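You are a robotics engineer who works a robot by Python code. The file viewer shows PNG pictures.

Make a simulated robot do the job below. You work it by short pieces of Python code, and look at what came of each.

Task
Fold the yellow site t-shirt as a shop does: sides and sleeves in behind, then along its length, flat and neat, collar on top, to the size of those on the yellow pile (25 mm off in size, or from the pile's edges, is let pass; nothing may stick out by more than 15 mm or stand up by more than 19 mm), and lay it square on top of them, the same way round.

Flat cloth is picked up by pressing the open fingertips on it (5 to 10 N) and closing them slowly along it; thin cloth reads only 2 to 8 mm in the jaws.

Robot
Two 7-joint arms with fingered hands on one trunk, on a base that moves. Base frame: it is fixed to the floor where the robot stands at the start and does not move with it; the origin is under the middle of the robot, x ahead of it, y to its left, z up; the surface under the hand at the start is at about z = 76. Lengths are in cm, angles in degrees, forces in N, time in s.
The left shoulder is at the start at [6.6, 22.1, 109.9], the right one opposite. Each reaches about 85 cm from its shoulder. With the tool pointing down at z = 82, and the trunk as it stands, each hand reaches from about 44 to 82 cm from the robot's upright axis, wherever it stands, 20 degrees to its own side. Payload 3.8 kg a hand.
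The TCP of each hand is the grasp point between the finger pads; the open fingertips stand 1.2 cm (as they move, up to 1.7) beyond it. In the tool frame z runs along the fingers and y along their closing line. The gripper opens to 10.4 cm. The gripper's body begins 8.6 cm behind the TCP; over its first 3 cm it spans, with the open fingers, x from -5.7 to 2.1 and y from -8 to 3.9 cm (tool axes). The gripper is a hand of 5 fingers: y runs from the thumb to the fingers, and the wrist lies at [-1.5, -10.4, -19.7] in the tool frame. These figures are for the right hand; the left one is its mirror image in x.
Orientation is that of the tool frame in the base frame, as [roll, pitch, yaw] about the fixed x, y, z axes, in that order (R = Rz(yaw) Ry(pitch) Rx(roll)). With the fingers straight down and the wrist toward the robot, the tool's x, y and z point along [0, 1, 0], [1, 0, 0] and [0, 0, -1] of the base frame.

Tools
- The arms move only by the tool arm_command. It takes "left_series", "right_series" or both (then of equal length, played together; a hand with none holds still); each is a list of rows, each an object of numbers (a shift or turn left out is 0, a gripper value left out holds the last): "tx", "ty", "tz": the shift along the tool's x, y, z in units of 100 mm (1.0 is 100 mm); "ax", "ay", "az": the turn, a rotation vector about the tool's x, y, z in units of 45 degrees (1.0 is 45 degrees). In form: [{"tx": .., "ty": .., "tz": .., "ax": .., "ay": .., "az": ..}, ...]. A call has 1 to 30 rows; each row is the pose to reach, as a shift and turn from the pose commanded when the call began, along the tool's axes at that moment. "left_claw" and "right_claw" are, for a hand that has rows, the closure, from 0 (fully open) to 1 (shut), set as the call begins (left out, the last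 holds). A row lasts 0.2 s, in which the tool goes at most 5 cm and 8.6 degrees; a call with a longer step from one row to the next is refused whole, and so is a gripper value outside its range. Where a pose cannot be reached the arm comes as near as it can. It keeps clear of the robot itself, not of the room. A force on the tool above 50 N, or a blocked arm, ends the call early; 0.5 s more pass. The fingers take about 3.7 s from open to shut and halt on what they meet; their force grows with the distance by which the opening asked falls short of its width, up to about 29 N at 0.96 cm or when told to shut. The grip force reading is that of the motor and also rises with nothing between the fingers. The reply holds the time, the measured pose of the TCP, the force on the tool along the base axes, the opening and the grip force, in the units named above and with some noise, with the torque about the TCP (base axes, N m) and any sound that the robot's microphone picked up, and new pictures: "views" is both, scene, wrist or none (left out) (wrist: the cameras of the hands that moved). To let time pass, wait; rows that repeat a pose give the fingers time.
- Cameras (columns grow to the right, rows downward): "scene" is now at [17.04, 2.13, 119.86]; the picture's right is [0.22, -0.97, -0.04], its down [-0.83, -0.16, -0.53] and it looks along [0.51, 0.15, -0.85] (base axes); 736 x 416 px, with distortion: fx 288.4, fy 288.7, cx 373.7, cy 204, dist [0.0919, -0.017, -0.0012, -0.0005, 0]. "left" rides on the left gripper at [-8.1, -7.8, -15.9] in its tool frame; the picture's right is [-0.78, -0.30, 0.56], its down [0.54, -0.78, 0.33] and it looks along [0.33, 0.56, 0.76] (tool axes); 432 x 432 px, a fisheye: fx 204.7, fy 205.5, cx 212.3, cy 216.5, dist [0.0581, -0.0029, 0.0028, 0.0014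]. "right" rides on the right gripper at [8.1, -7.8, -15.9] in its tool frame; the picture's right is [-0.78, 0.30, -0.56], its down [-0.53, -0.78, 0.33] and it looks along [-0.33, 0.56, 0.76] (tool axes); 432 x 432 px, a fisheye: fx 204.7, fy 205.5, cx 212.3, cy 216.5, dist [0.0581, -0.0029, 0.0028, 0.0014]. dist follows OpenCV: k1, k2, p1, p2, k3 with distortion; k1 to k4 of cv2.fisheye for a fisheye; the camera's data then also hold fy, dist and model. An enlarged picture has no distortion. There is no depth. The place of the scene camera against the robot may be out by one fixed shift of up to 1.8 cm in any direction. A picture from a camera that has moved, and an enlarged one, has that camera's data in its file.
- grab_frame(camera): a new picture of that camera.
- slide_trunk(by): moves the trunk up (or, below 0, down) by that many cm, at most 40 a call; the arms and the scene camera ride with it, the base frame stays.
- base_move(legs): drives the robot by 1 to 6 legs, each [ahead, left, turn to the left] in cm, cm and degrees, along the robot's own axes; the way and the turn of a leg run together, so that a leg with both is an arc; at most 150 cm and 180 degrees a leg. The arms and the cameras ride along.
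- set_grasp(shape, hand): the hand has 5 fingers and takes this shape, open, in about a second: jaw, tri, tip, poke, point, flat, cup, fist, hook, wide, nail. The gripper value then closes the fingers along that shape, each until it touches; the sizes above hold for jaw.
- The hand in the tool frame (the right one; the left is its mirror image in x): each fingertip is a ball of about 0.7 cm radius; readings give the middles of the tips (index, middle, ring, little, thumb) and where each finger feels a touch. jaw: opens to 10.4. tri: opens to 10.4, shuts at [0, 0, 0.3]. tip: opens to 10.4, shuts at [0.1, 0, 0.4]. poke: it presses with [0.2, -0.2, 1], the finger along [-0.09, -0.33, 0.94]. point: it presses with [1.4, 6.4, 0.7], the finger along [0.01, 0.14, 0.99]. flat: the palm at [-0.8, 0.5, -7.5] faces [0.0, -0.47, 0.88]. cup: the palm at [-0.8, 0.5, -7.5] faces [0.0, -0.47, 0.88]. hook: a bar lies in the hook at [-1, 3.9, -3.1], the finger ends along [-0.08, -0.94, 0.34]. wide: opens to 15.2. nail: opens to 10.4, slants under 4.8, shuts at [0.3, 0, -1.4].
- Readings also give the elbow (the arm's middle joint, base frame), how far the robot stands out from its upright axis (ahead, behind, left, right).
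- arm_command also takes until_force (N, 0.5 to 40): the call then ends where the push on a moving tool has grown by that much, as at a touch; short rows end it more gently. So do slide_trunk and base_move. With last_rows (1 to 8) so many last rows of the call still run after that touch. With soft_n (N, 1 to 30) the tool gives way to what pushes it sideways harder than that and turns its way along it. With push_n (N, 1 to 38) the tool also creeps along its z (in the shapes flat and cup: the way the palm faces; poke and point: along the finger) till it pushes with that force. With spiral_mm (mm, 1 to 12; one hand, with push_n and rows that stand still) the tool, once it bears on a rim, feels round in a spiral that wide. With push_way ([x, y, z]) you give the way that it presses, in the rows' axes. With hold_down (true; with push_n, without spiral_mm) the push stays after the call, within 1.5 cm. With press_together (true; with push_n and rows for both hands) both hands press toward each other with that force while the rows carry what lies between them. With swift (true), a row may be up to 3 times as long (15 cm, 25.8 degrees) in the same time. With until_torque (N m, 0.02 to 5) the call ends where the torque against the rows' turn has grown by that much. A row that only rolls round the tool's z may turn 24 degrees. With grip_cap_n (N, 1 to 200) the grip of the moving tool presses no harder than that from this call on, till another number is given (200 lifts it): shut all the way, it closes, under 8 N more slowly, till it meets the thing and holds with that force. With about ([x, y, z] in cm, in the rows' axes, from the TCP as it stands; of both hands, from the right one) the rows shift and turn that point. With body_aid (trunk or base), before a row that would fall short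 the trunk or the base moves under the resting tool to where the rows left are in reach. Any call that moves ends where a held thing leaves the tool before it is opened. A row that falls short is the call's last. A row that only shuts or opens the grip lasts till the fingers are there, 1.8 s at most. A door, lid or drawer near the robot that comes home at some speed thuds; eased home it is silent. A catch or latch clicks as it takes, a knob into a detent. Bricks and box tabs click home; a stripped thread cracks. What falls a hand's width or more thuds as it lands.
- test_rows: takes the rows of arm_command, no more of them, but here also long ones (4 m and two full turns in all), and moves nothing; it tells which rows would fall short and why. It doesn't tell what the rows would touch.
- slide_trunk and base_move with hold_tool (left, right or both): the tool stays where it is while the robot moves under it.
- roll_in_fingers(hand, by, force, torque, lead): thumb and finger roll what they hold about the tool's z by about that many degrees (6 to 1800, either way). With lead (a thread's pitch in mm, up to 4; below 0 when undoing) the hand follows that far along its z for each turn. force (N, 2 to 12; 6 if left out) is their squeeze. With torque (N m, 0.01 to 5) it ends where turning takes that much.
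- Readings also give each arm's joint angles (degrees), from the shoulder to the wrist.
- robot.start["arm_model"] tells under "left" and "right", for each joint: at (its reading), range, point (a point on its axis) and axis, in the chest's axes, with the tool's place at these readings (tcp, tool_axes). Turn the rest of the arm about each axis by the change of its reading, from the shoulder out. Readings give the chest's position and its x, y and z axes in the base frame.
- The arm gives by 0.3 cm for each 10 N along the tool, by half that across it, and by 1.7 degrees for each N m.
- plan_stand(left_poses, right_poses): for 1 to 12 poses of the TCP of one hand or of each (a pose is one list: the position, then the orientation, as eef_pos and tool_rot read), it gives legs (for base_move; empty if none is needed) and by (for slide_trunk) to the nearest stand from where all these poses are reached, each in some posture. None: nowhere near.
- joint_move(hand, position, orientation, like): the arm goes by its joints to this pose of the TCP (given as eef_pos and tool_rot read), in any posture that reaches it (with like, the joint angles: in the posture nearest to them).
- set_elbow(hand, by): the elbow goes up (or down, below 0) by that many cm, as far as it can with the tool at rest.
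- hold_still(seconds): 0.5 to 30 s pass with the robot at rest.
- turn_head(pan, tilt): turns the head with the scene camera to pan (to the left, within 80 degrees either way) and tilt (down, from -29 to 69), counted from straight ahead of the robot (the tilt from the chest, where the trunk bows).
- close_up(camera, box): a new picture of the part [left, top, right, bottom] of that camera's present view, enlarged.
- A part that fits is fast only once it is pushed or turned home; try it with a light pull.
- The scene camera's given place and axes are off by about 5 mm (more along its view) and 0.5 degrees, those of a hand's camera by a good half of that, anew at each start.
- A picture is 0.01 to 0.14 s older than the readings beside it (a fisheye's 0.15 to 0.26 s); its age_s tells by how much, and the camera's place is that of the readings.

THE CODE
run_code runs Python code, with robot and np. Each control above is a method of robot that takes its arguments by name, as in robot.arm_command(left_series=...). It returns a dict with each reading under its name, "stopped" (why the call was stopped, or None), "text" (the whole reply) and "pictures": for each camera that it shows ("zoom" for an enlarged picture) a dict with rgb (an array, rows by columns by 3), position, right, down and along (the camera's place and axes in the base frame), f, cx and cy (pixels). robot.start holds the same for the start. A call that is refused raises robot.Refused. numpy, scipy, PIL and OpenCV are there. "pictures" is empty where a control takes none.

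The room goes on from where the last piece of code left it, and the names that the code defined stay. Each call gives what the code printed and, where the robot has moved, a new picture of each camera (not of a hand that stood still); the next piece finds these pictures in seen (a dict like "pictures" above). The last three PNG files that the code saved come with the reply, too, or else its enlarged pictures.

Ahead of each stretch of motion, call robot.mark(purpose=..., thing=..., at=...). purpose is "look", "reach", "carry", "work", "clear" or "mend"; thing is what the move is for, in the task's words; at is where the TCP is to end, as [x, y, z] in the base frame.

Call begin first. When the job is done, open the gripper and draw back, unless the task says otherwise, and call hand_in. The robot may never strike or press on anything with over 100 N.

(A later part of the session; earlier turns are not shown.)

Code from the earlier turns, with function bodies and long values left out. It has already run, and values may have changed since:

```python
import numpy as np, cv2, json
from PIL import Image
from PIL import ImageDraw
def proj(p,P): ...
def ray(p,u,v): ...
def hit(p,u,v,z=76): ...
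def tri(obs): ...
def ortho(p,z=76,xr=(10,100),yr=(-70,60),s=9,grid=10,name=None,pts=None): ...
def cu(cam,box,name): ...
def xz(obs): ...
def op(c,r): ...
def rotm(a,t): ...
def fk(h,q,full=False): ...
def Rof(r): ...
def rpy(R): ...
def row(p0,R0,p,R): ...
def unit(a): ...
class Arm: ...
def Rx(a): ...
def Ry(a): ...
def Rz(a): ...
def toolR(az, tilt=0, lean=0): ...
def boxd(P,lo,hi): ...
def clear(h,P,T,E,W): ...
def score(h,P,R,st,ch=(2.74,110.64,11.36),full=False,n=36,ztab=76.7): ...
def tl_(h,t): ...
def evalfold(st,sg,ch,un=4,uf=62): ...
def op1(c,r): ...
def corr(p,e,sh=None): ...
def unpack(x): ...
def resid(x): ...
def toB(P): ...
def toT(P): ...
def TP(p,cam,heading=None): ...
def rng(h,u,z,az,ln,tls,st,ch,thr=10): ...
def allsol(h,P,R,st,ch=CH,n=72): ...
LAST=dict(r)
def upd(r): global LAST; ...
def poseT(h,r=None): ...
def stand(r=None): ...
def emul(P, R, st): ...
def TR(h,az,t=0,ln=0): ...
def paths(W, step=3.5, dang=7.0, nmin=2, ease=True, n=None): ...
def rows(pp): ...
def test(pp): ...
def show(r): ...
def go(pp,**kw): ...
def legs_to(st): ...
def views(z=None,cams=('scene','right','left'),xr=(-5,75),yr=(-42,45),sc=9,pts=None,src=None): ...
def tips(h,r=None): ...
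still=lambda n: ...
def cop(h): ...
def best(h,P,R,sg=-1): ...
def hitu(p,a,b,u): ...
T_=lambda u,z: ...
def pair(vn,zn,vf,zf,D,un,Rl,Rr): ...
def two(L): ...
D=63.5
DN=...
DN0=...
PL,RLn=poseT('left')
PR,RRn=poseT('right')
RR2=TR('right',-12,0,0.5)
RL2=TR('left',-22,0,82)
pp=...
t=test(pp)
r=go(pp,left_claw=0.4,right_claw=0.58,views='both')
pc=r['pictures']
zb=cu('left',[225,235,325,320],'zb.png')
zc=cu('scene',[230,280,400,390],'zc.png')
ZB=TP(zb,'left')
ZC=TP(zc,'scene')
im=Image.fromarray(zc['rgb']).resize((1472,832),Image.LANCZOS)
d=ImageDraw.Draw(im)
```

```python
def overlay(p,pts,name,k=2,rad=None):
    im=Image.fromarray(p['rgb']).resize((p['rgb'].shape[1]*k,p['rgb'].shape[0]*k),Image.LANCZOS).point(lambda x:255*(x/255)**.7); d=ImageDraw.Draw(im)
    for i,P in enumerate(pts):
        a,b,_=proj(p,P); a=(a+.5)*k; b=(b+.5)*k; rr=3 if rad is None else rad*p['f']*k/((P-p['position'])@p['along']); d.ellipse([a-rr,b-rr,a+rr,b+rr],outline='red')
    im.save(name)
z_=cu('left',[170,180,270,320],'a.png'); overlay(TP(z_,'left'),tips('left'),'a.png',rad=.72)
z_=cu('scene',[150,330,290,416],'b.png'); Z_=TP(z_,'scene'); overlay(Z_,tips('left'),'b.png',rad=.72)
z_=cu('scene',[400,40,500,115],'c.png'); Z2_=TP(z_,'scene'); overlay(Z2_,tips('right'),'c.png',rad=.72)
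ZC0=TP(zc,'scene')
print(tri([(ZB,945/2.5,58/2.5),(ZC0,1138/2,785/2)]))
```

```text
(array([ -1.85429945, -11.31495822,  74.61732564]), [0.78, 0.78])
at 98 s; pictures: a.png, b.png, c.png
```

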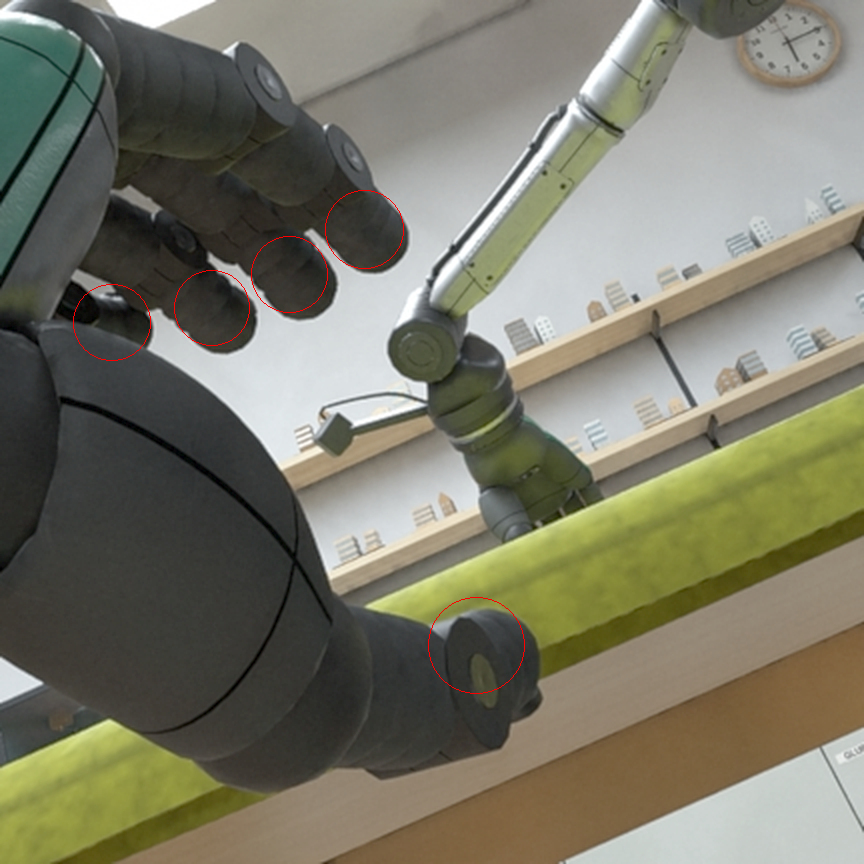

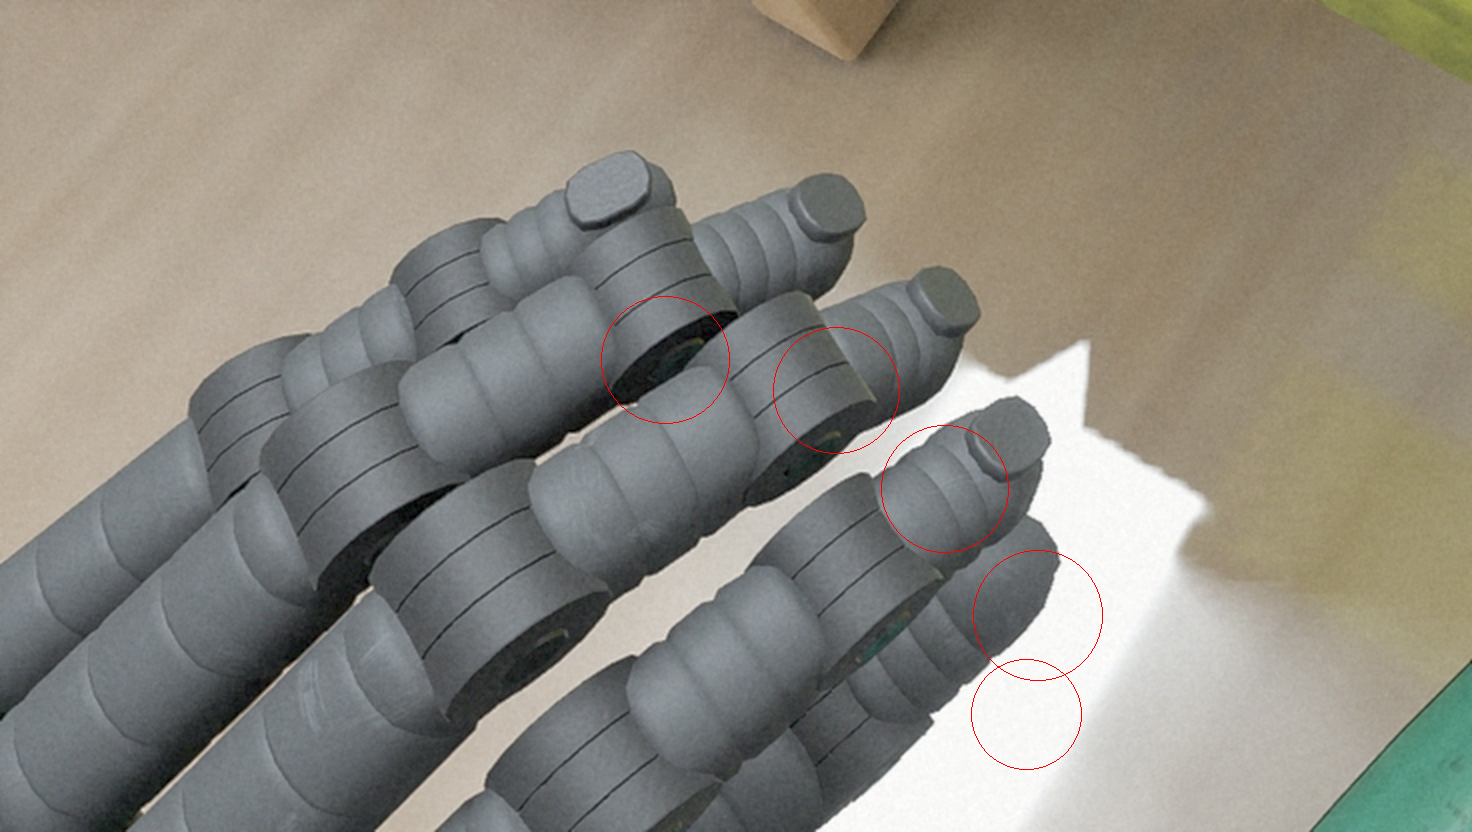

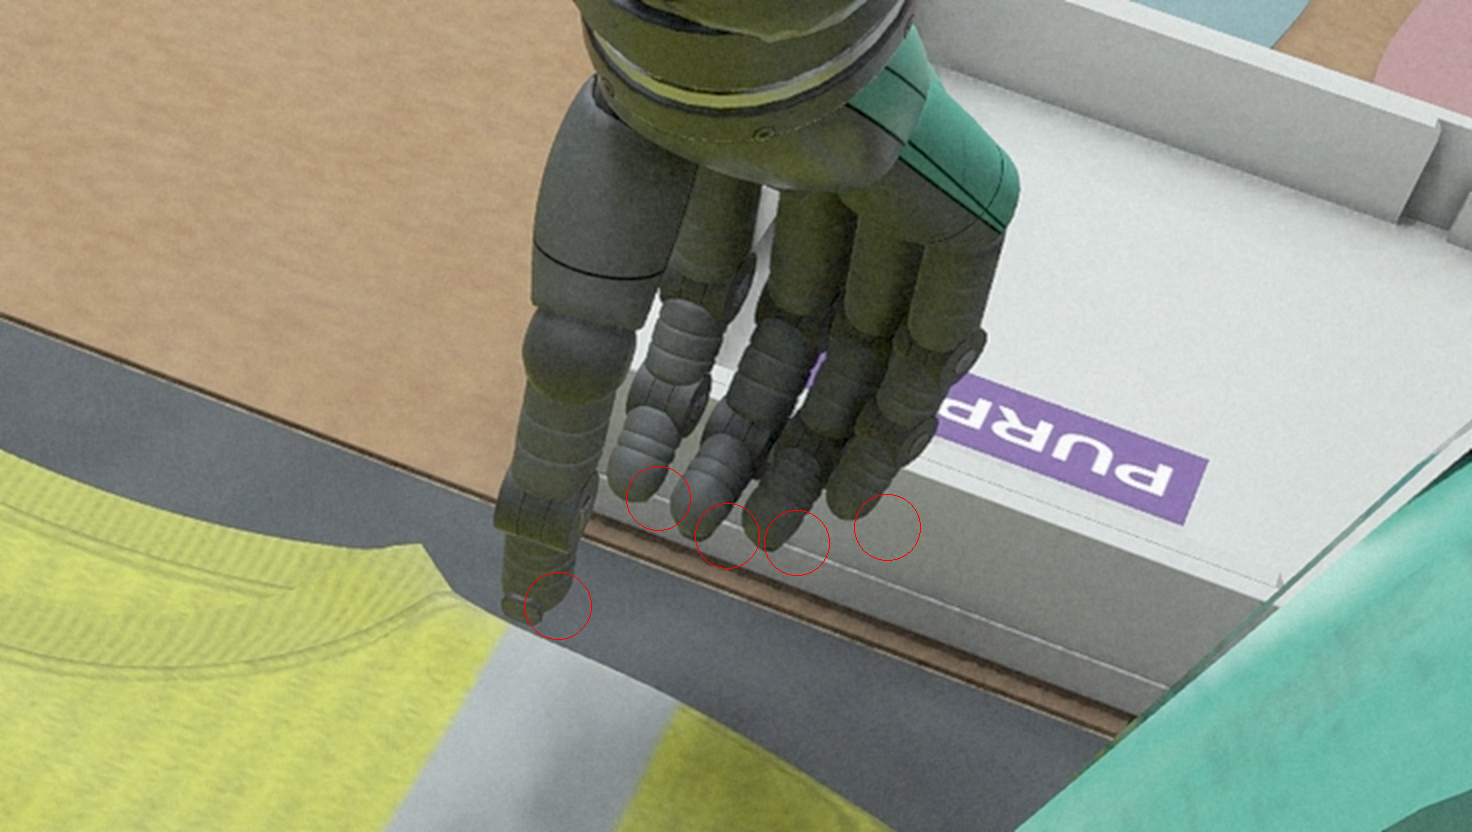

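```python
RLg=TR('left',-29,0,82); off=RLg@np.array(LAST['left_fingertips'][4]); VG=-0.45
T_=lambda u,z:(np.array([u,VG,z])-off,RLg)
RR2=TR('right',-9,0,0.5)
pp=paths({'left':[T_(-5,70.7),T_(-2,70.5),T_(-0.3,70.7),T_(-0.35,71.2)],'right':[([62.4,-.1,80.6],RR2),([62.7,-.2,79.4],RR2),([62.7,-.2,78.6],RR2),([62.7,-.2,78.3],RR2)]},step=1.1,dang=4); t=test(pp); print(len(pp['left']),t)
assert 'every row' in t
robot.mark(purpose='reach',thing='yellow t-shirt, right fold line at shoulder and hem',at=toB([62.7,-.2,77.7]).round(1).tolist())
r=go(pp,views='none'); print(tips('left').round(1))
r=upd(robot.arm_command(right_series=still(5),push_n=5,views='none')); show(r); print(cop('right'))
za=cu('right',[160,200,280,320],'za.png'); zb=cu('left',[190,240,290,340],'zb.png'); zc=cu('scene',[230,280,400,390],'zc.png')
```

```text
12 every row is in reach
t 100.8 stopped: None stand [-21.6 -19.3  74.1] chest 110.6
  left [-0.15 -0.55 75.04] z-axis [ 0.87 -0.48 -0.13] F [-0.1  0.1  0.3] gap 6.14 grip 0.0 q [   9.    9.  -44.   80.  134.  -76. -122.]
  right [62.77 -0.15 78.34] z-axis [ 0.01 -0.   -1.  ] F [ 0.1 -0.2  0.6] gap 4.23 grip 0.1 q [ 58.  87. -66.  67.  57. -58.  78.]
   left joints allow a turn about the tool's z of : [80.0, 0.0]
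   right joints allow a turn about the tool's z of : [50.0, -40.0]
[[ 0.4 -1.6 78.7]
 [ 1.2  0.  78.7]
 [ 1.7  1.6 78.9]
 [ 1.3  3.5 79.2]
 [-0.3 -0.5 71.1]]
t 102.1 stopped: None stand [-21.6 -19.3  74.1] chest 110.62
  left [-0.2  -0.55 75.05] z-axis [ 0.87 -0.48 -0.13] F [-0.1  0.2  0.4] gap 6.14 grip 0.0 q [   9.    9.  -44.   80.  134.  -76. -122.]
  right [62.71 -0.16 77.63] z-axis [ 0.01 -0.   -1.  ] F [0.1 0.2 4. ] gap 4.27 grip 0.0 q [ 58.  87. -66.  66.  57. -58.  79.]
   left_mean force : [-0.08, 0.17, 0.36]
   right_mean force : [0.12, -0.1, 1.14]
   right joints allow a turn about the tool's z of : [50.0, -40.0]
[-4.4  0.7]
at 102 s; pictures: scene, right, left, za.png, zb.png, zc.png
```

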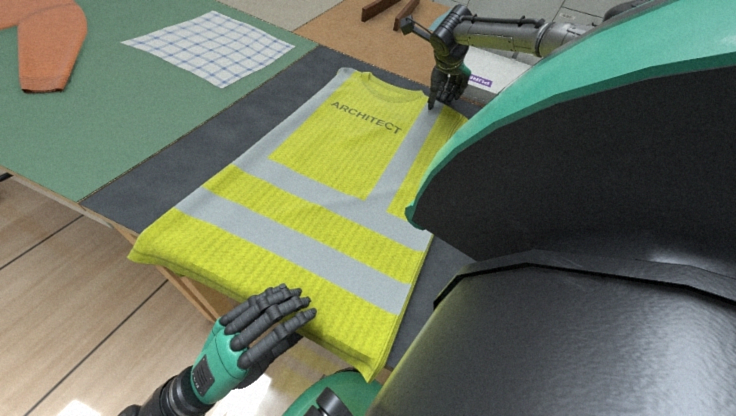

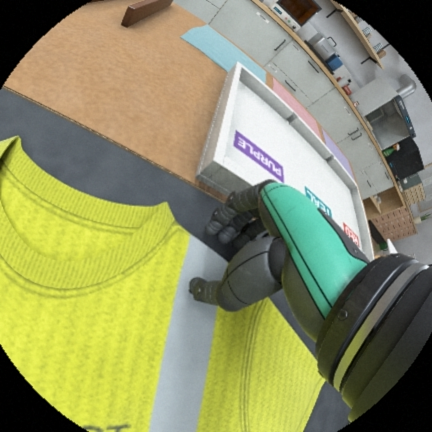

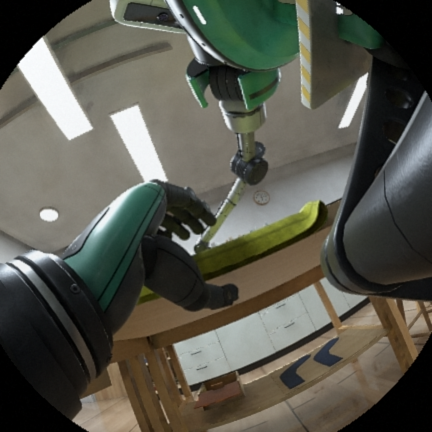

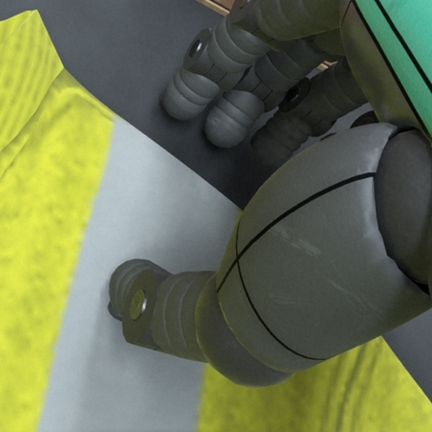

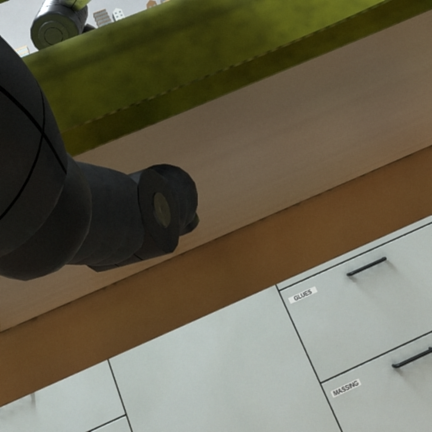

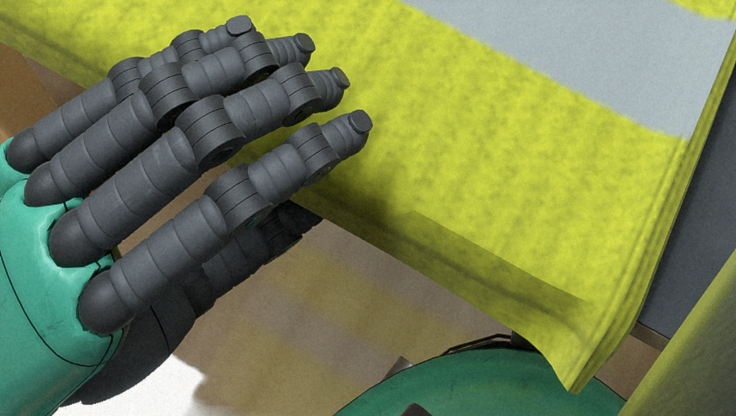

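```python
ZB=TP(zb,'left'); print(ZB['position'],'hem inner edge',hitu(ZB,150,123,-1.3),'outer',hitu(ZB,140,101,-1.9),'thumb top',hitu(ZB,160,164,-.4),'thumb end',hitu(ZB,198,195,-.4), 'far edge of underside',hit(ZB,300,203,72.6))
robot.mark(purpose='work',thing='yellow t-shirt, pinch the right shoulder seam',at=LAST['right_eef_pos'])
r=upd(robot.arm_command(right_series=[dict(ax=0.6/45)]*14,right_claw=1,push_n=5,grip_cap_n=6,views='none')); show(r)
print(cop('right'),LAST['right_fingertips'])
za=cu('right',[160,200,260,300],'za.png')
```

```text
[-18.98728286   0.4553057   69.19817934] hem inner edge [-1.3  -0.87 72.44] outer [-1.9  -0.82 72.87] thumb top [-0.4  -0.77 71.62] thumb end [-0.4  -1.31 70.64] far edge of underside [141.40362918 -32.95771026  72.6       ]
t 105.1 stopped: None stand [-21.6 -19.3  74.1] chest 110.61
  left [-0.19 -0.57 75.1 ] z-axis [ 0.87 -0.48 -0.13] F [-0.2  0.1  0.3] gap 6.14 grip 0.1 q [   9.    9.  -44.   80.  134.  -76. -122.]
  right [62.72 -0.12 77.53] z-axis [ 0.    0.01 -1.  ] F [-2.8  0.   4.9] gap 0.2 grip 6.5 q [ 58.  87. -66.  66.  58. -57.  78.]
   left_mean force : [-0.05, 0.16, 0.37]
   right_mean force : [-2.21, 0.21, 4.6]
   right joints allow a turn about the tool's z of : [50.0, -40.0]
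[-3.  1.] [[0.56, -0.19, 0.2], [-1.13, -0.15, 0.27], [-2.82, -0.03, 0.01], [-4.32, 0.2, -1.16], [0.08, -1.65, 0.23]]
at 105 s; pictures: scene, right, za.png
```

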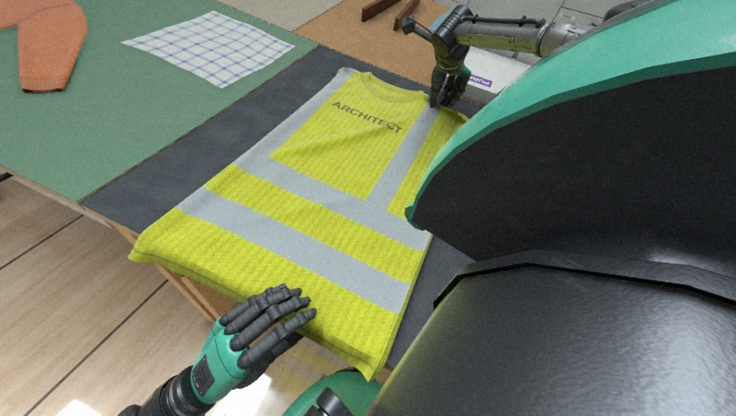

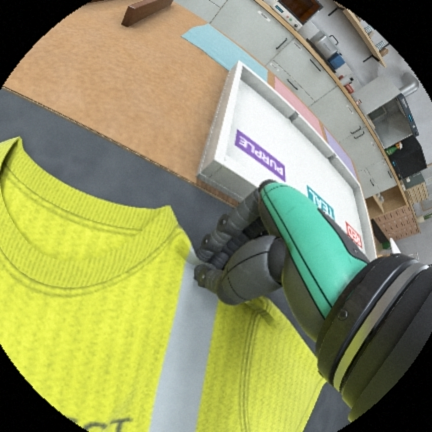

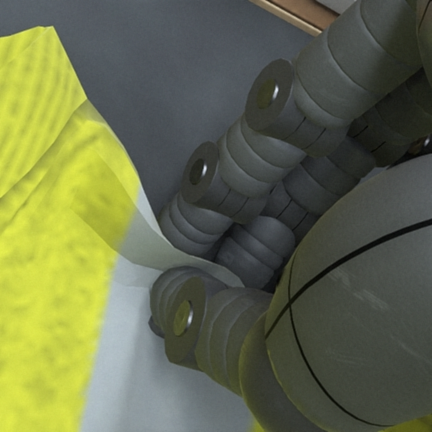

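```python
P,R=poseT('left')
robot.mark(purpose='work',thing='yellow t-shirt, grip the hem at the right fold line',at=toB(P+[-1.8,0,1.7]).round(1).tolist())
r=go({'left':[(P+[a,0,b],R) for a,b in((0,.4),(-.15,.62),(-.55,.78),(-.95,1.05),(-1.25,1.45),(-1.4,1.75))]},views='none')
zb=cu('left',[190,230,290,330],'zb.png')
P2,_=poseT('left')
r=go({'left':[(P2+[-.06*min(k,7),0,0],R) for k in range(1,15)]},left_claw=1,grip_cap_n=10,views='none'); print(LAST['left_fingertips'])
za=cu('left',[160,190,280,310],'za.png'); zc=cu('scene',[230,280,400,390],'zc.png')
```

```text
t 106.8 stopped: None stand [-21.6 -19.3  74.1] chest 110.61
  left [-1.58 -0.56 76.85] z-axis [ 0.87 -0.48 -0.13] F [0.1 0.2 0.4] gap 6.14 grip 0.1 q [   7.   12.  -43.   86.  134.  -74. -119.]
  right [62.72 -0.12 77.53] z-axis [ 0.  0. -1.] F [-2.7 -0.3  4.6] gap 0.2 grip 5.6 q [ 58.  87. -66.  66.  58. -57.  78.]
   left joints allow a turn about the tool's z of : [90.0, -20.0]
t 110.5 stopped: None stand [-21.6 -19.3  74.1] chest 110.61
  left [-1.95 -0.6  76.78] z-axis [ 0.87 -0.48 -0.13] F [0.1 0.6 0.4] gap 0.0 grip 9.7 q [   6.   13.  -43.   86.  134.  -74. -119.]
  right [62.73 -0.12 77.53] z-axis [ 0.  0. -1.] F [-2.5 -0.2  4.6] gap 0.2 grip 6.1 q [ 58.  87. -66.  66.  58. -57.  78.]
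   left_mean force : [0.02, 0.27, 0.66]
   right_mean force : [-2.7, 0.1, 4.63]
   left joints allow a turn about the tool's z of : [90.0, -20.0]
[[-0.69, 0.46, 0.48], [1.12, 0.28, 0.6], [2.75, 0.03, -0.01], [4.14, 0.21, -1.15], [-0.05, -0.64, 0.49]]
at 112 s; pictures: scene, left, zb.png, za.png, zc.png
```

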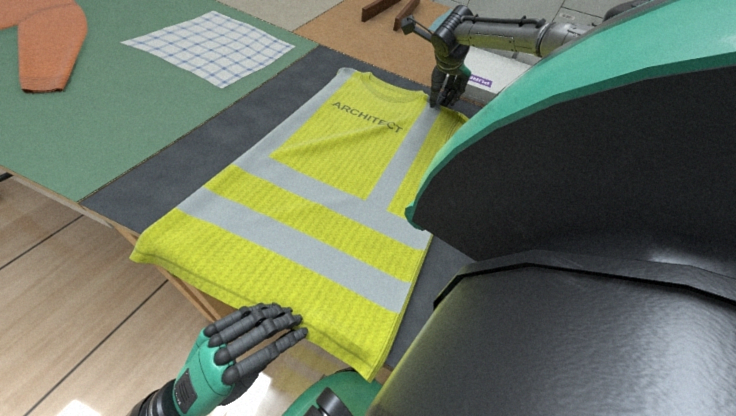

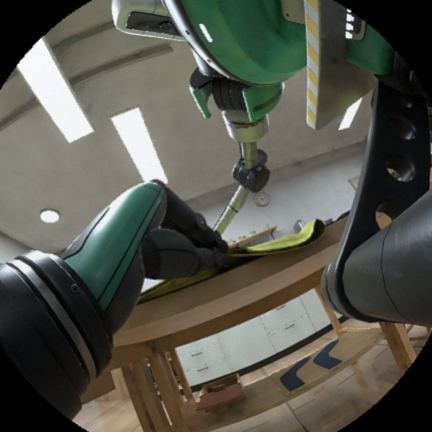

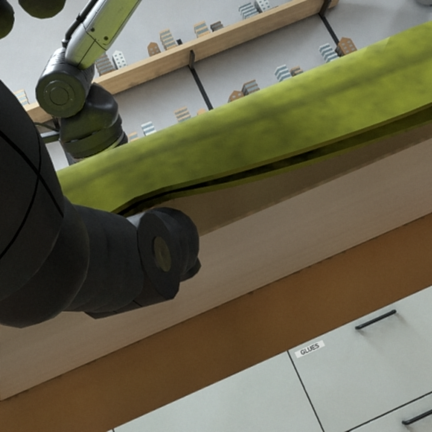

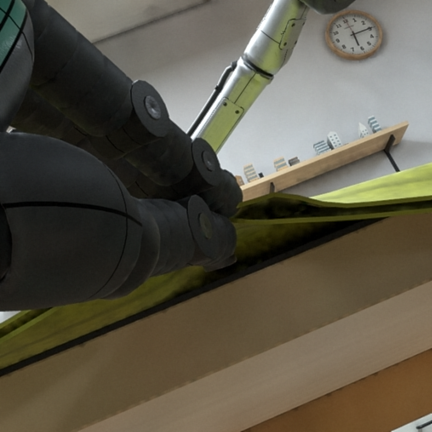

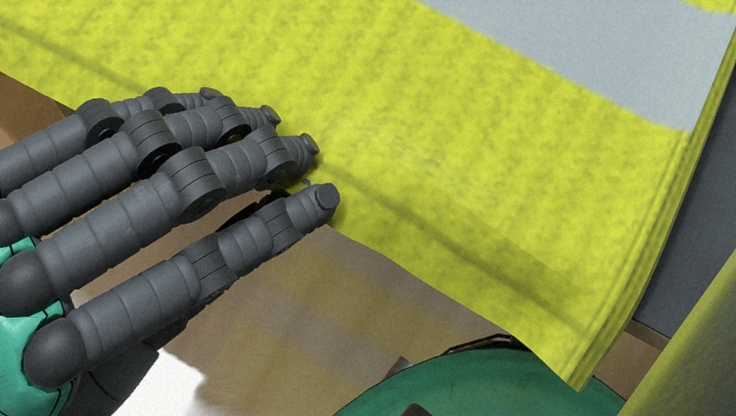

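```python
P,R=poseT('left')
robot.mark(purpose='mend',thing='yellow t-shirt, deeper grip on the hem',at=toB(P+[1.4,0,0]).round(1).tolist())
r=go({'left':[(P+d,R) for d in np.array([[0,0,.1],[0,0,.3],[0,0,.5],[.1,0,.65],[.5,0,.7],[.9,0,.7],[1.3,0,.7],[1.5,0,.7]])]},left_claw=0.86,views='none')
zb=cu('left',[160,190,280,310],'zb.png')
P,R=poseT('left')
r=go({'left':[(P+[0,0,-min(k,4)*.12],R) for k in range(1,8)]},left_claw=1,grip_cap_n=10,views='none'); print(LAST['left_fingertips'])
za=cu('left',[160,190,280,310],'za.png'); zc=cu('scene',[230,280,400,390],'zc.png')
```

```text
t 115.1 stopped: None stand [-21.6 -19.3  74.1] chest 110.61
  left [-0.43 -0.56 77.52] z-axis [ 0.86 -0.49 -0.13] F [-1.3  0.2  1. ] gap 1.43 grip 0.0 q [   8.   11.  -43.   86.  133.  -73. -118.]
  right [62.67 -0.1  77.53] z-axis [ 0.  0. -1.] F [-1.9 -0.9  4.4] gap 0.2 grip 5.9 q [ 58.  87. -66.  66.  58. -57.  79.]
   left_touch : [None, None, None, None, [0.36, -2.16, 0.66]]
   left joints allow a turn about the tool's z of : [90.0, -30.0]
t 117.0 stopped: None stand [-21.6 -19.3  74.1] chest 110.61
  left [-0.42 -0.61 77.1 ] z-axis [ 0.86 -0.49 -0.13] F [-0.3  0.3  0.6] gap 0.0 grip 10.4 q [   8.   10.  -43.   85.  133.  -74. -118.]
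  right [62.67 -0.1  77.53] z-axis [ 0.  0. -1.] F [-1.8 -0.6  4.4] gap 0.2 grip 6.1 q [ 58.  87. -66.  66.  58. -57.  79.]
   left_mean force : [-0.26, 0.35, 0.79]
   right_mean force : [-1.9, -0.37, 4.52]
   left joints allow a turn about the tool's z of : [90.0, -30.0]
[[-0.61, 0.56, 0.52], [1.08, 0.16, 0.54], [2.65, -0.04, 0.04], [4.31, 0.2, -1.27], [-0.04, -0.66, 0.46]]
at 117 s; pictures: scene, left, zb.png, za.png, zc.png
```

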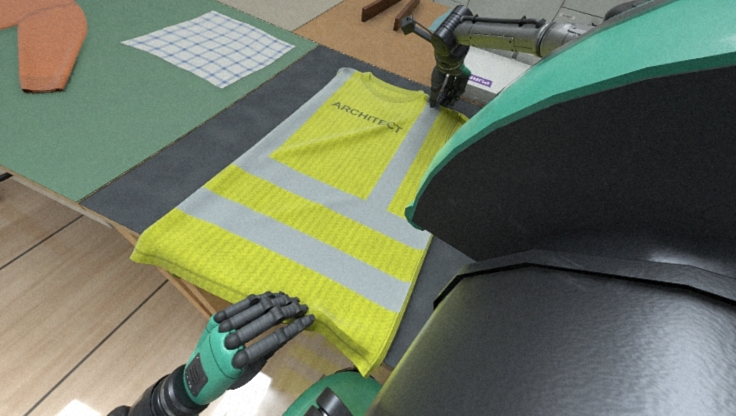

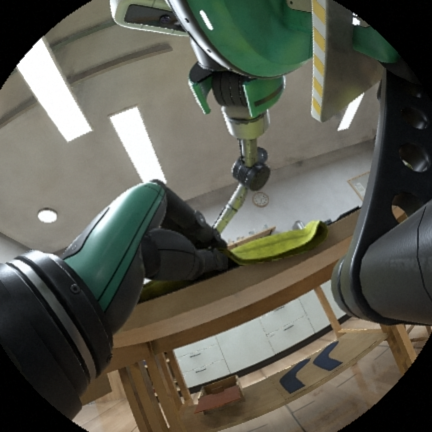

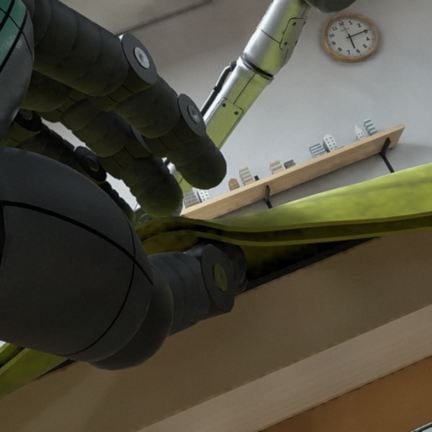

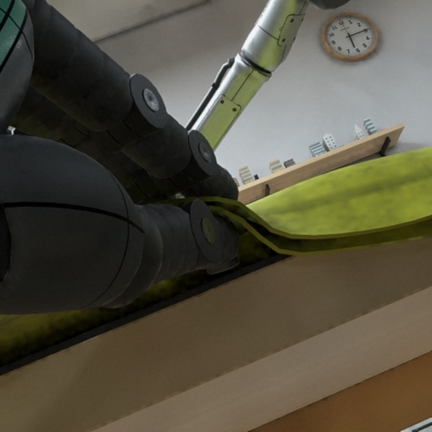

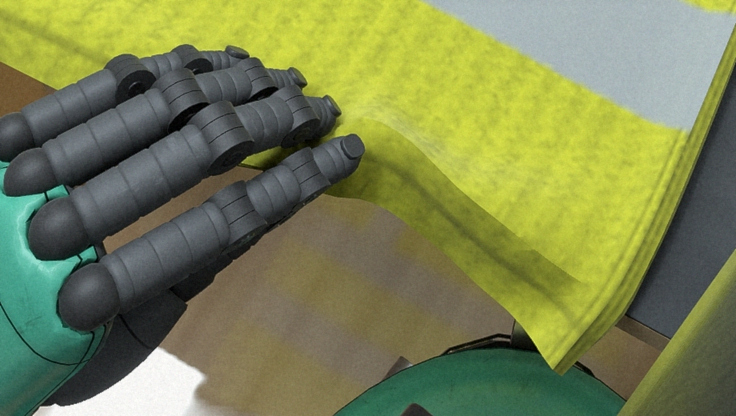

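```python
def pr2(vn,zn,vf,zf,D,un,azl,lnl,azr,lnr): return pair(vn,zn,vf,zf,D,un,TR('left',azl,0,lnl),TR('right',azr,0,lnr))
UP1=[pr2(1.8,80.8,2.5,81.6,63.6,-.8,-29,78,-8,4),pr2(9.5,88.3,10,89.6,64.2,-1.2,-28,72,-3,15)]
D=64.6
UP2=[pr2(18.5,96.5,19.5,98.8,D,-1.5,-25,66,5,30),pr2(25,102.8,27.3,107,D,-1.5,-22,62,12,40)]
DN=[pr2(21.5,100.7,23,104.5,D,-1.5,-23,63,9,36),pr2(18,97.3,18.8,100.3,D,-1.5,-25,65,5,32),pr2(9.3,88.5,9.8,90.3,D,-1.5,-27,70,0,26),pr2(2,80.8,2.5,82,D,-1.5,-29,76,-4,22),pr2(-.7,77.7,-.3,79.1,D,-1.5,-30,78,-6,20)]
print(test(two(UP1+UP2+DN))); print(best('right',*UP2[-1][1]),best('left',*UP2[-1][0]))
pp=paths(two(UP1),step=1.9); t=test(pp); print(len(pp['left']),t); assert 'every row' in t
robot.mark(purpose='work',thing='yellow t-shirt, fold the right side behind',at=toB(DN[-1][1][0]).round(1).tolist())
r=go(pp,grip_cap_n=11,views='none'); print(LAST['left_fingertips'],LAST['right_fingertips'])
```

```text
every row is in reach
[ 115.   57. -104.   52.   24.  -58.   79.] E[ 28.  -8. 114.] mg 36 cl 19.4 [ 50.  20. -30.  95. 122. -61. -63.] E[-44.  14.  90.] mg 42 cl 11.2
11 every row is in reach
t 120.5 stopped: None stand [-21.6 -19.3  74.1] chest 110.61
  left [-1.17  9.54 88.22] z-axis [ 0.84 -0.44 -0.31] F [0.7 0.1 0.1] gap 0.0 grip 11.3 q [ 21.  20. -40. 104. 130. -59. -92.]
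  right [63.09 10.02 89.31] z-axis [ 0.26 -0.01 -0.97] F [-0.7 -0.5  0.1] gap 0.0 grip 11.0 q [ 69.  79. -58.  70.  34. -71.  76.]
   left joints allow a turn about the tool's z of : [120.0, -100.0]
   right joints allow a turn about the tool's z of : [50.0, -100.0]
[[-0.8, 0.53, 0.53], [1.08, 0.16, 0.54], [2.65, -0.04, 0.04], [4.31, 0.2, -1.27], [-0.05, -0.73, 0.5]] [[0.56, -0.06, 0.35], [-1.04, -0.24, 0.41], [-2.82, -0.03, 0.01], [-4.32, 0.2, -1.16], [-0.06, -1.38, 0.13]]
at 121 s; pictures: scene, right, left
```

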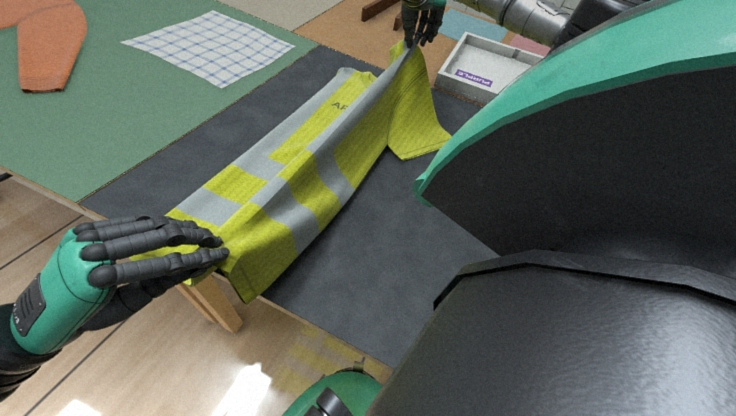

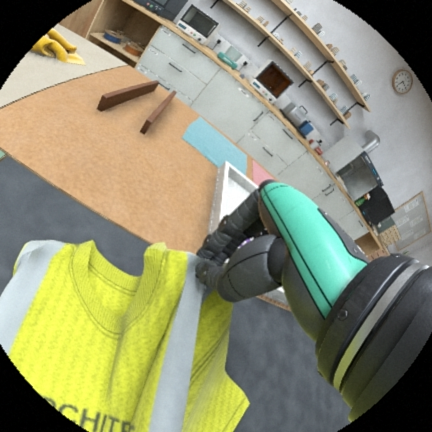

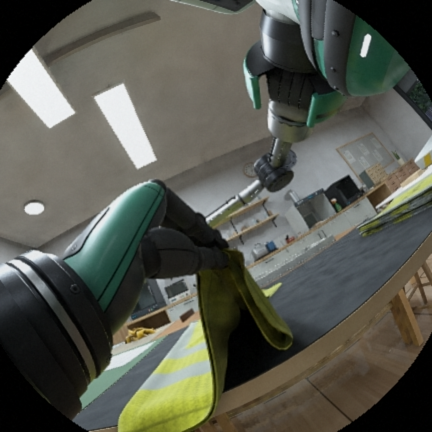

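```python
D=64.9
UP2=[pr2(17.8,96.5,18.8,98.8,64.8,-1.5,-25,66,5,30),pr2(24.5,102.8,26.8,106.5,D,-1.5,-22,62,12,40)]
pp=paths(two(UP2),step=1.9); t=test(pp); print(len(pp['left']),t); assert 'every row' in t
r=go(pp,views='none'); print(LAST['left_fingertips'],LAST['right_fingertips'])
zc=cu('scene',[90,20,430,280],'zc.png'); zb=cu('left',[130,240,330,432],'zb.png')
```

```text
15 every row is in reach
t 126.7 stopped: None stand [-21.6 -19.3  74.1] chest 110.58
  left [ -1.42  24.47 102.78] z-axis [ 0.81 -0.33 -0.47] F [ 1.9 -0.  -0.3] gap 0.0 grip 11.1 q [ 52.  24. -36.  96. 128. -56. -65.]
  right [ 63.18  26.93 106.48] z-axis [ 0.63  0.14 -0.77] F [-2.1 -0.4 -0.2] gap 0.0 grip 11.2 q [ 90.  57. -58.  55.   6. -62.  66.]
   left joints allow a turn about the tool's z of : [130.0, -40.0]
   right joints allow a turn about the tool's z of : [30.0, -80.0]
[[-0.8, 0.53, 0.53], [0.94, 0.3, 0.44], [2.65, -0.04, 0.04], [4.31, 0.2, -1.27], [-0.05, -0.73, 0.5]] [[0.56, -0.06, 0.35], [-1.04, -0.24, 0.41], [-2.82, -0.03, 0.01], [-4.32, 0.2, -1.16], [-0.05, -1.43, 0.38]]
at 128 s; pictures: scene, right, left, zc.png, zb.png
```

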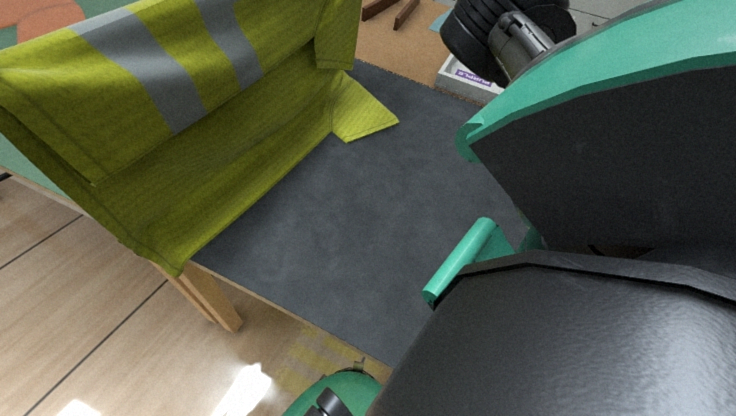

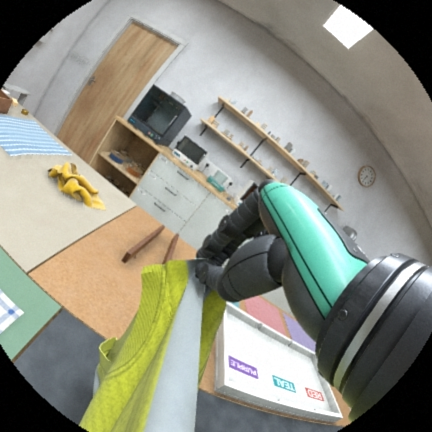

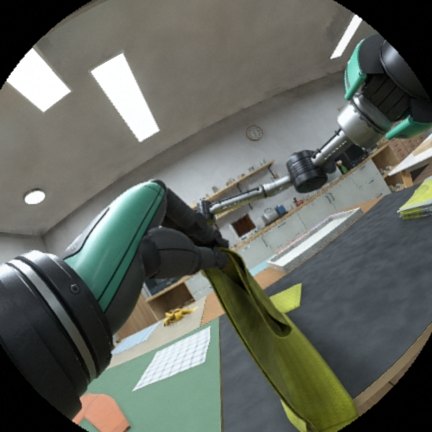

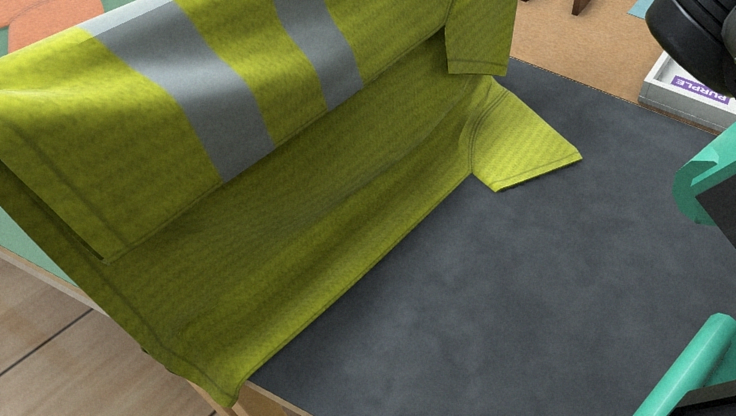

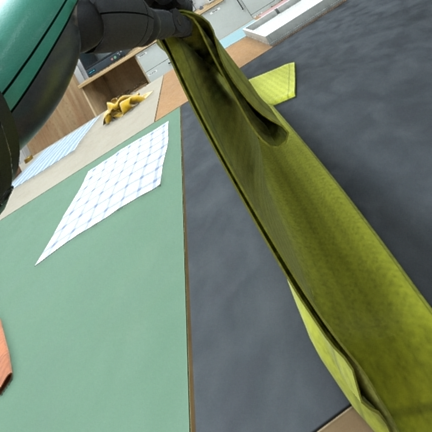

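```python
ZC=TP(zc,'scene'); print('tip',hitu(ZC,506,76,51),'corner',hitu(ZC,447,72,37.5),'first sleeve',hit(ZC,582,157,77).round(1),hit(ZC,495,191,77).round(1),hit(ZC,472,173,77).round(1),hit(ZC,247,380,77).round(1))
D=64.7
DN=[pr2(23.3,101.3,25.3,104.8,D,-1.5,-22,62,11,38),pr2(19.5,98.8,21,102,D,-1.5,-24,64,8,35),pr2(15.5,95,16.5,97.7,D,-1.5,-25,66,5,32),pr2(9,88.3,9.6,90.3,D,-1.5,-27,70,0,26),pr2(2.2,81,2.6,82.3,D,-1.5,-29,76,-4,22),pr2(-.7,78,-.2,79.5,D,-1.5,-30,78,-6,20)]
pp=paths(two(DN),step=1.6); t=test(pp); print(len(pp['left']),t)
```

```text
tip [51.  19.7 84.2] corner [37.5  21.03 89.94] first sleeve [50.1  5.8 77. ] [36.1 13.  77. ] [37.6 17.3 77. ] [ 0.9 19.5 77. ]
27 every row is in reach
at 128 s; pictures: scene
```

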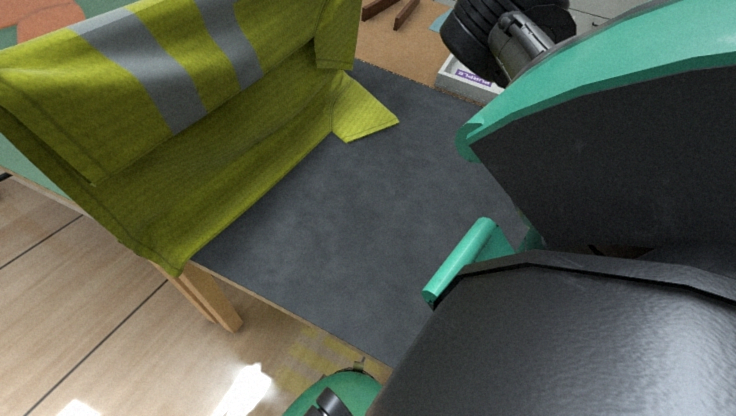

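```python
D=64.7
DNa=[pr2(25.8,100.5,28.8,103.8,D,-1.6,-21,62,14,40),pr2(25,98.6,27.8,101.6,D,-1.6,-22,62,13,40),pr2(22,97.6,24,100.4,D,-1.5,-23,63,10,37),pr2(18.5,96.3,19.8,99,D,-1.5,-24,64,8,35),pr2(15.5,94.3,16.5,96.7,D,-1.5,-25,66,5,32)]
pp=paths(two(DNa),step=1.3); t=test(pp); print(len(pp['left']),t); assert 'every row' in t
r=go(pp,views='none')
zc=cu('scene',[250,20,450,170],'zc.png'); zb=cu('left',[180,240,340,400],'zb.png')
```

```text
16 every row is in reach
t 131.3 stopped: None stand [-21.6 -19.3  74.1] chest 110.58
  left [-1.42 15.47 94.33] z-axis [ 0.83 -0.38 -0.41] F [1.5 0.2 0. ] gap 0.0 grip 11.2 q [ 34.  24. -38. 106. 127. -54. -78.]
  right [63.21 16.33 96.65] z-axis [ 0.53  0.04 -0.85] F [-1.5  0.2  0.1] gap 0.0 grip 11.5 q [ 74.  75. -58.  74.  16. -69.  78.]
   left joints allow a turn about the tool's z of : [130.0, -40.0]
   right joints allow a turn about the tool's z of : [60.0, -110.0]
at 132 s; pictures: scene, right, left, zc.png, zb.png
```

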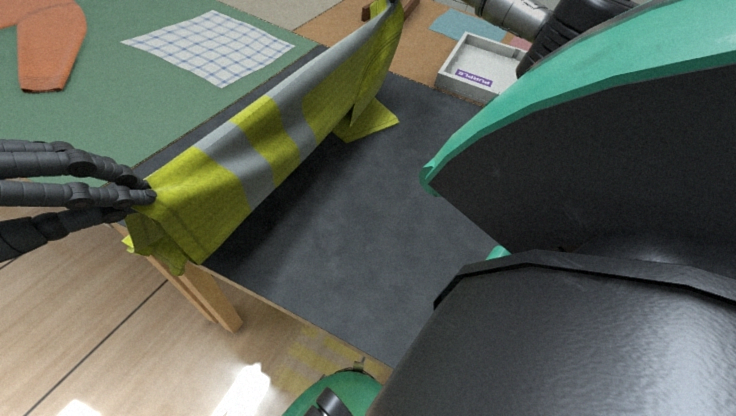

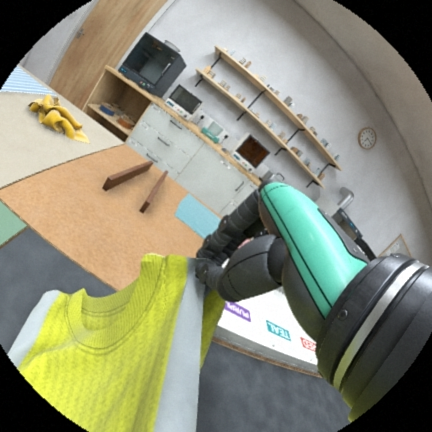

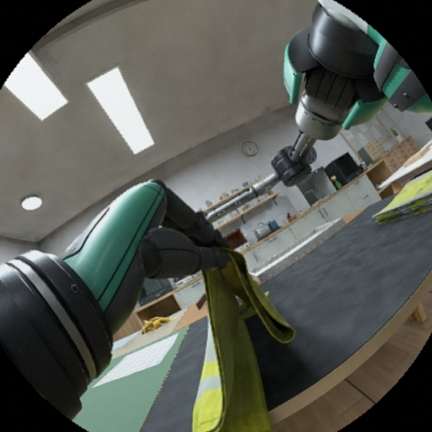

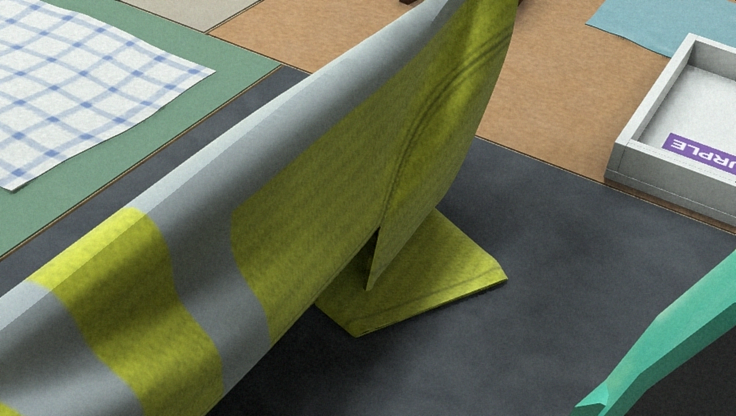

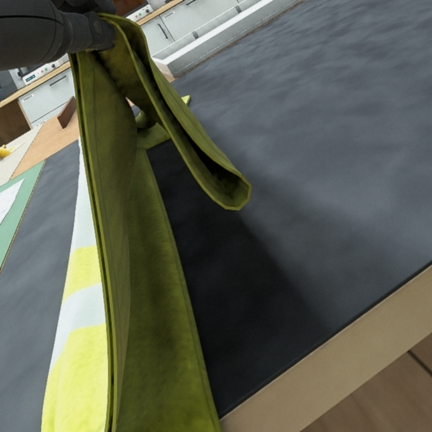

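```python
D=64.6
DNb=[pr2(13,90,13.2,92.4,D,-1.5,-26,68,3,29),pr2(11.3,87.3,11.3,89.6,D,-1.5,-27,70,1,27),pr2(7.3,85.2,7.5,86.8,D,-1.5,-28,72,-1,25),pr2(2.8,81.5,3.1,82.9,D,-1.5,-29,76,-4,22),pr2(-1.0,77.6,-.5,79.2,D,-1.5,-30,78,-6,20)]
pp=paths(two(DNb),step=1.5); t=test(pp); print(len(pp['left']),t); assert 'every row' in t
r=go(pp,views='none')
zb=cu('left',[100,200,340,380],'zb.png')
ortho(TP(robot.grab_frame(camera='scene')['pictures']['scene'],'scene'),z=77.3,xr=(-8,75),yr=(-15,42),s=11,grid=5,name='o0.png')
```

```text
19 every row is in reach
t 136.3 stopped: None stand [-21.6 -19.3  74.1] chest 110.56
  left [-1.48 -0.92 77.55] z-axis [ 0.85 -0.49 -0.21] F [0.7 0.7 0.6] gap 0.0 grip 11.1 q [   7.   15.  -44.   92.  131.  -69. -114.]
  right [62.98 -0.39 79.26] z-axis [ 0.34 -0.03 -0.94] F [-0.5  0.4  0.4] gap 0.0 grip 10.6 q [ 52.  92. -69.  82.  30. -58. 105.]
   left joints allow a turn about the tool's z of : [100.0, -120.0]
   right joints allow a turn about the tool's z of : [80.0, -50.0]
at 136 s; pictures: scene, right, left, zb.png, o0.png
```

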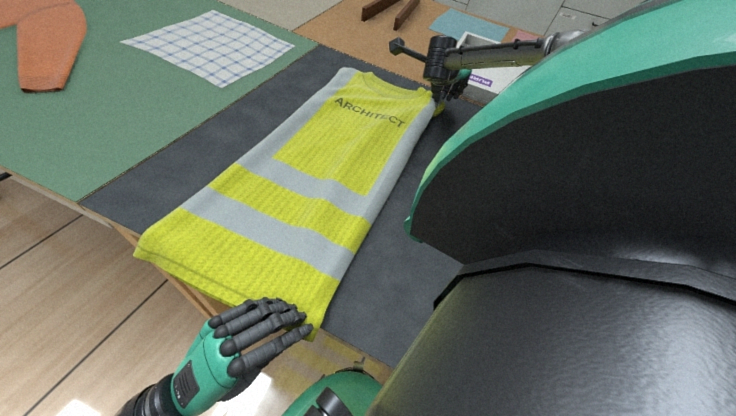

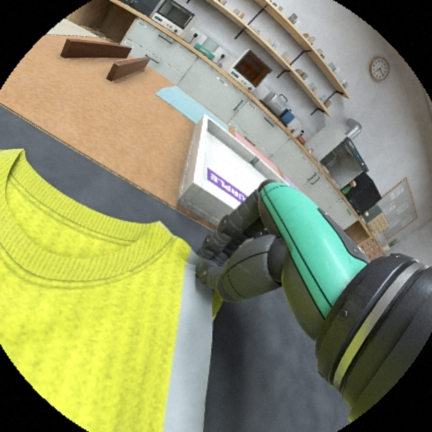

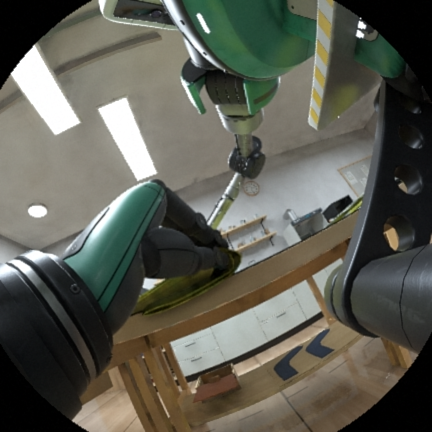

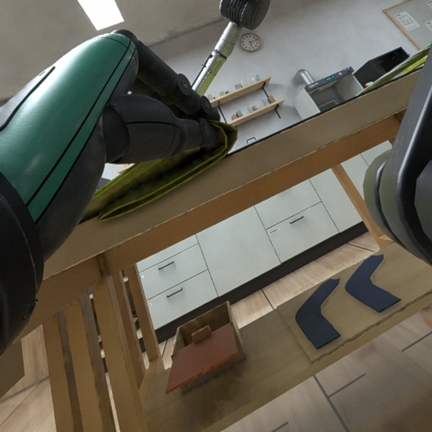

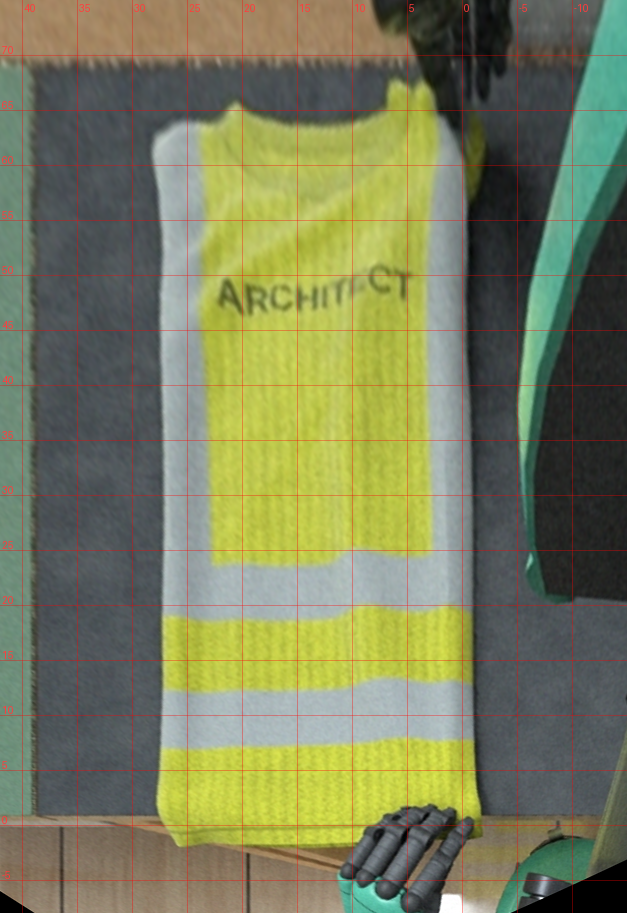

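```python
zc=cu('scene',[120,50,470,340],'zc.png'); Image.fromarray(zc['rgb']).resize((1472,832),Image.LANCZOS).save('zc.png')
za=cu('right',[0,200,260,432],'za.png'); Image.fromarray(za['rgb']).resize((864,864),Image.LANCZOS).save('za.png')
zb=cu('left',[130,235,250,325],'zb.png'); Image.fromarray(zb['rgb']).resize((864,864),Image.LANCZOS).point(lambda x:255*(x/255)**.6).save('zb.png')
```

```text
at 136 s; pictures: zc.png, za.png, zb.png
```

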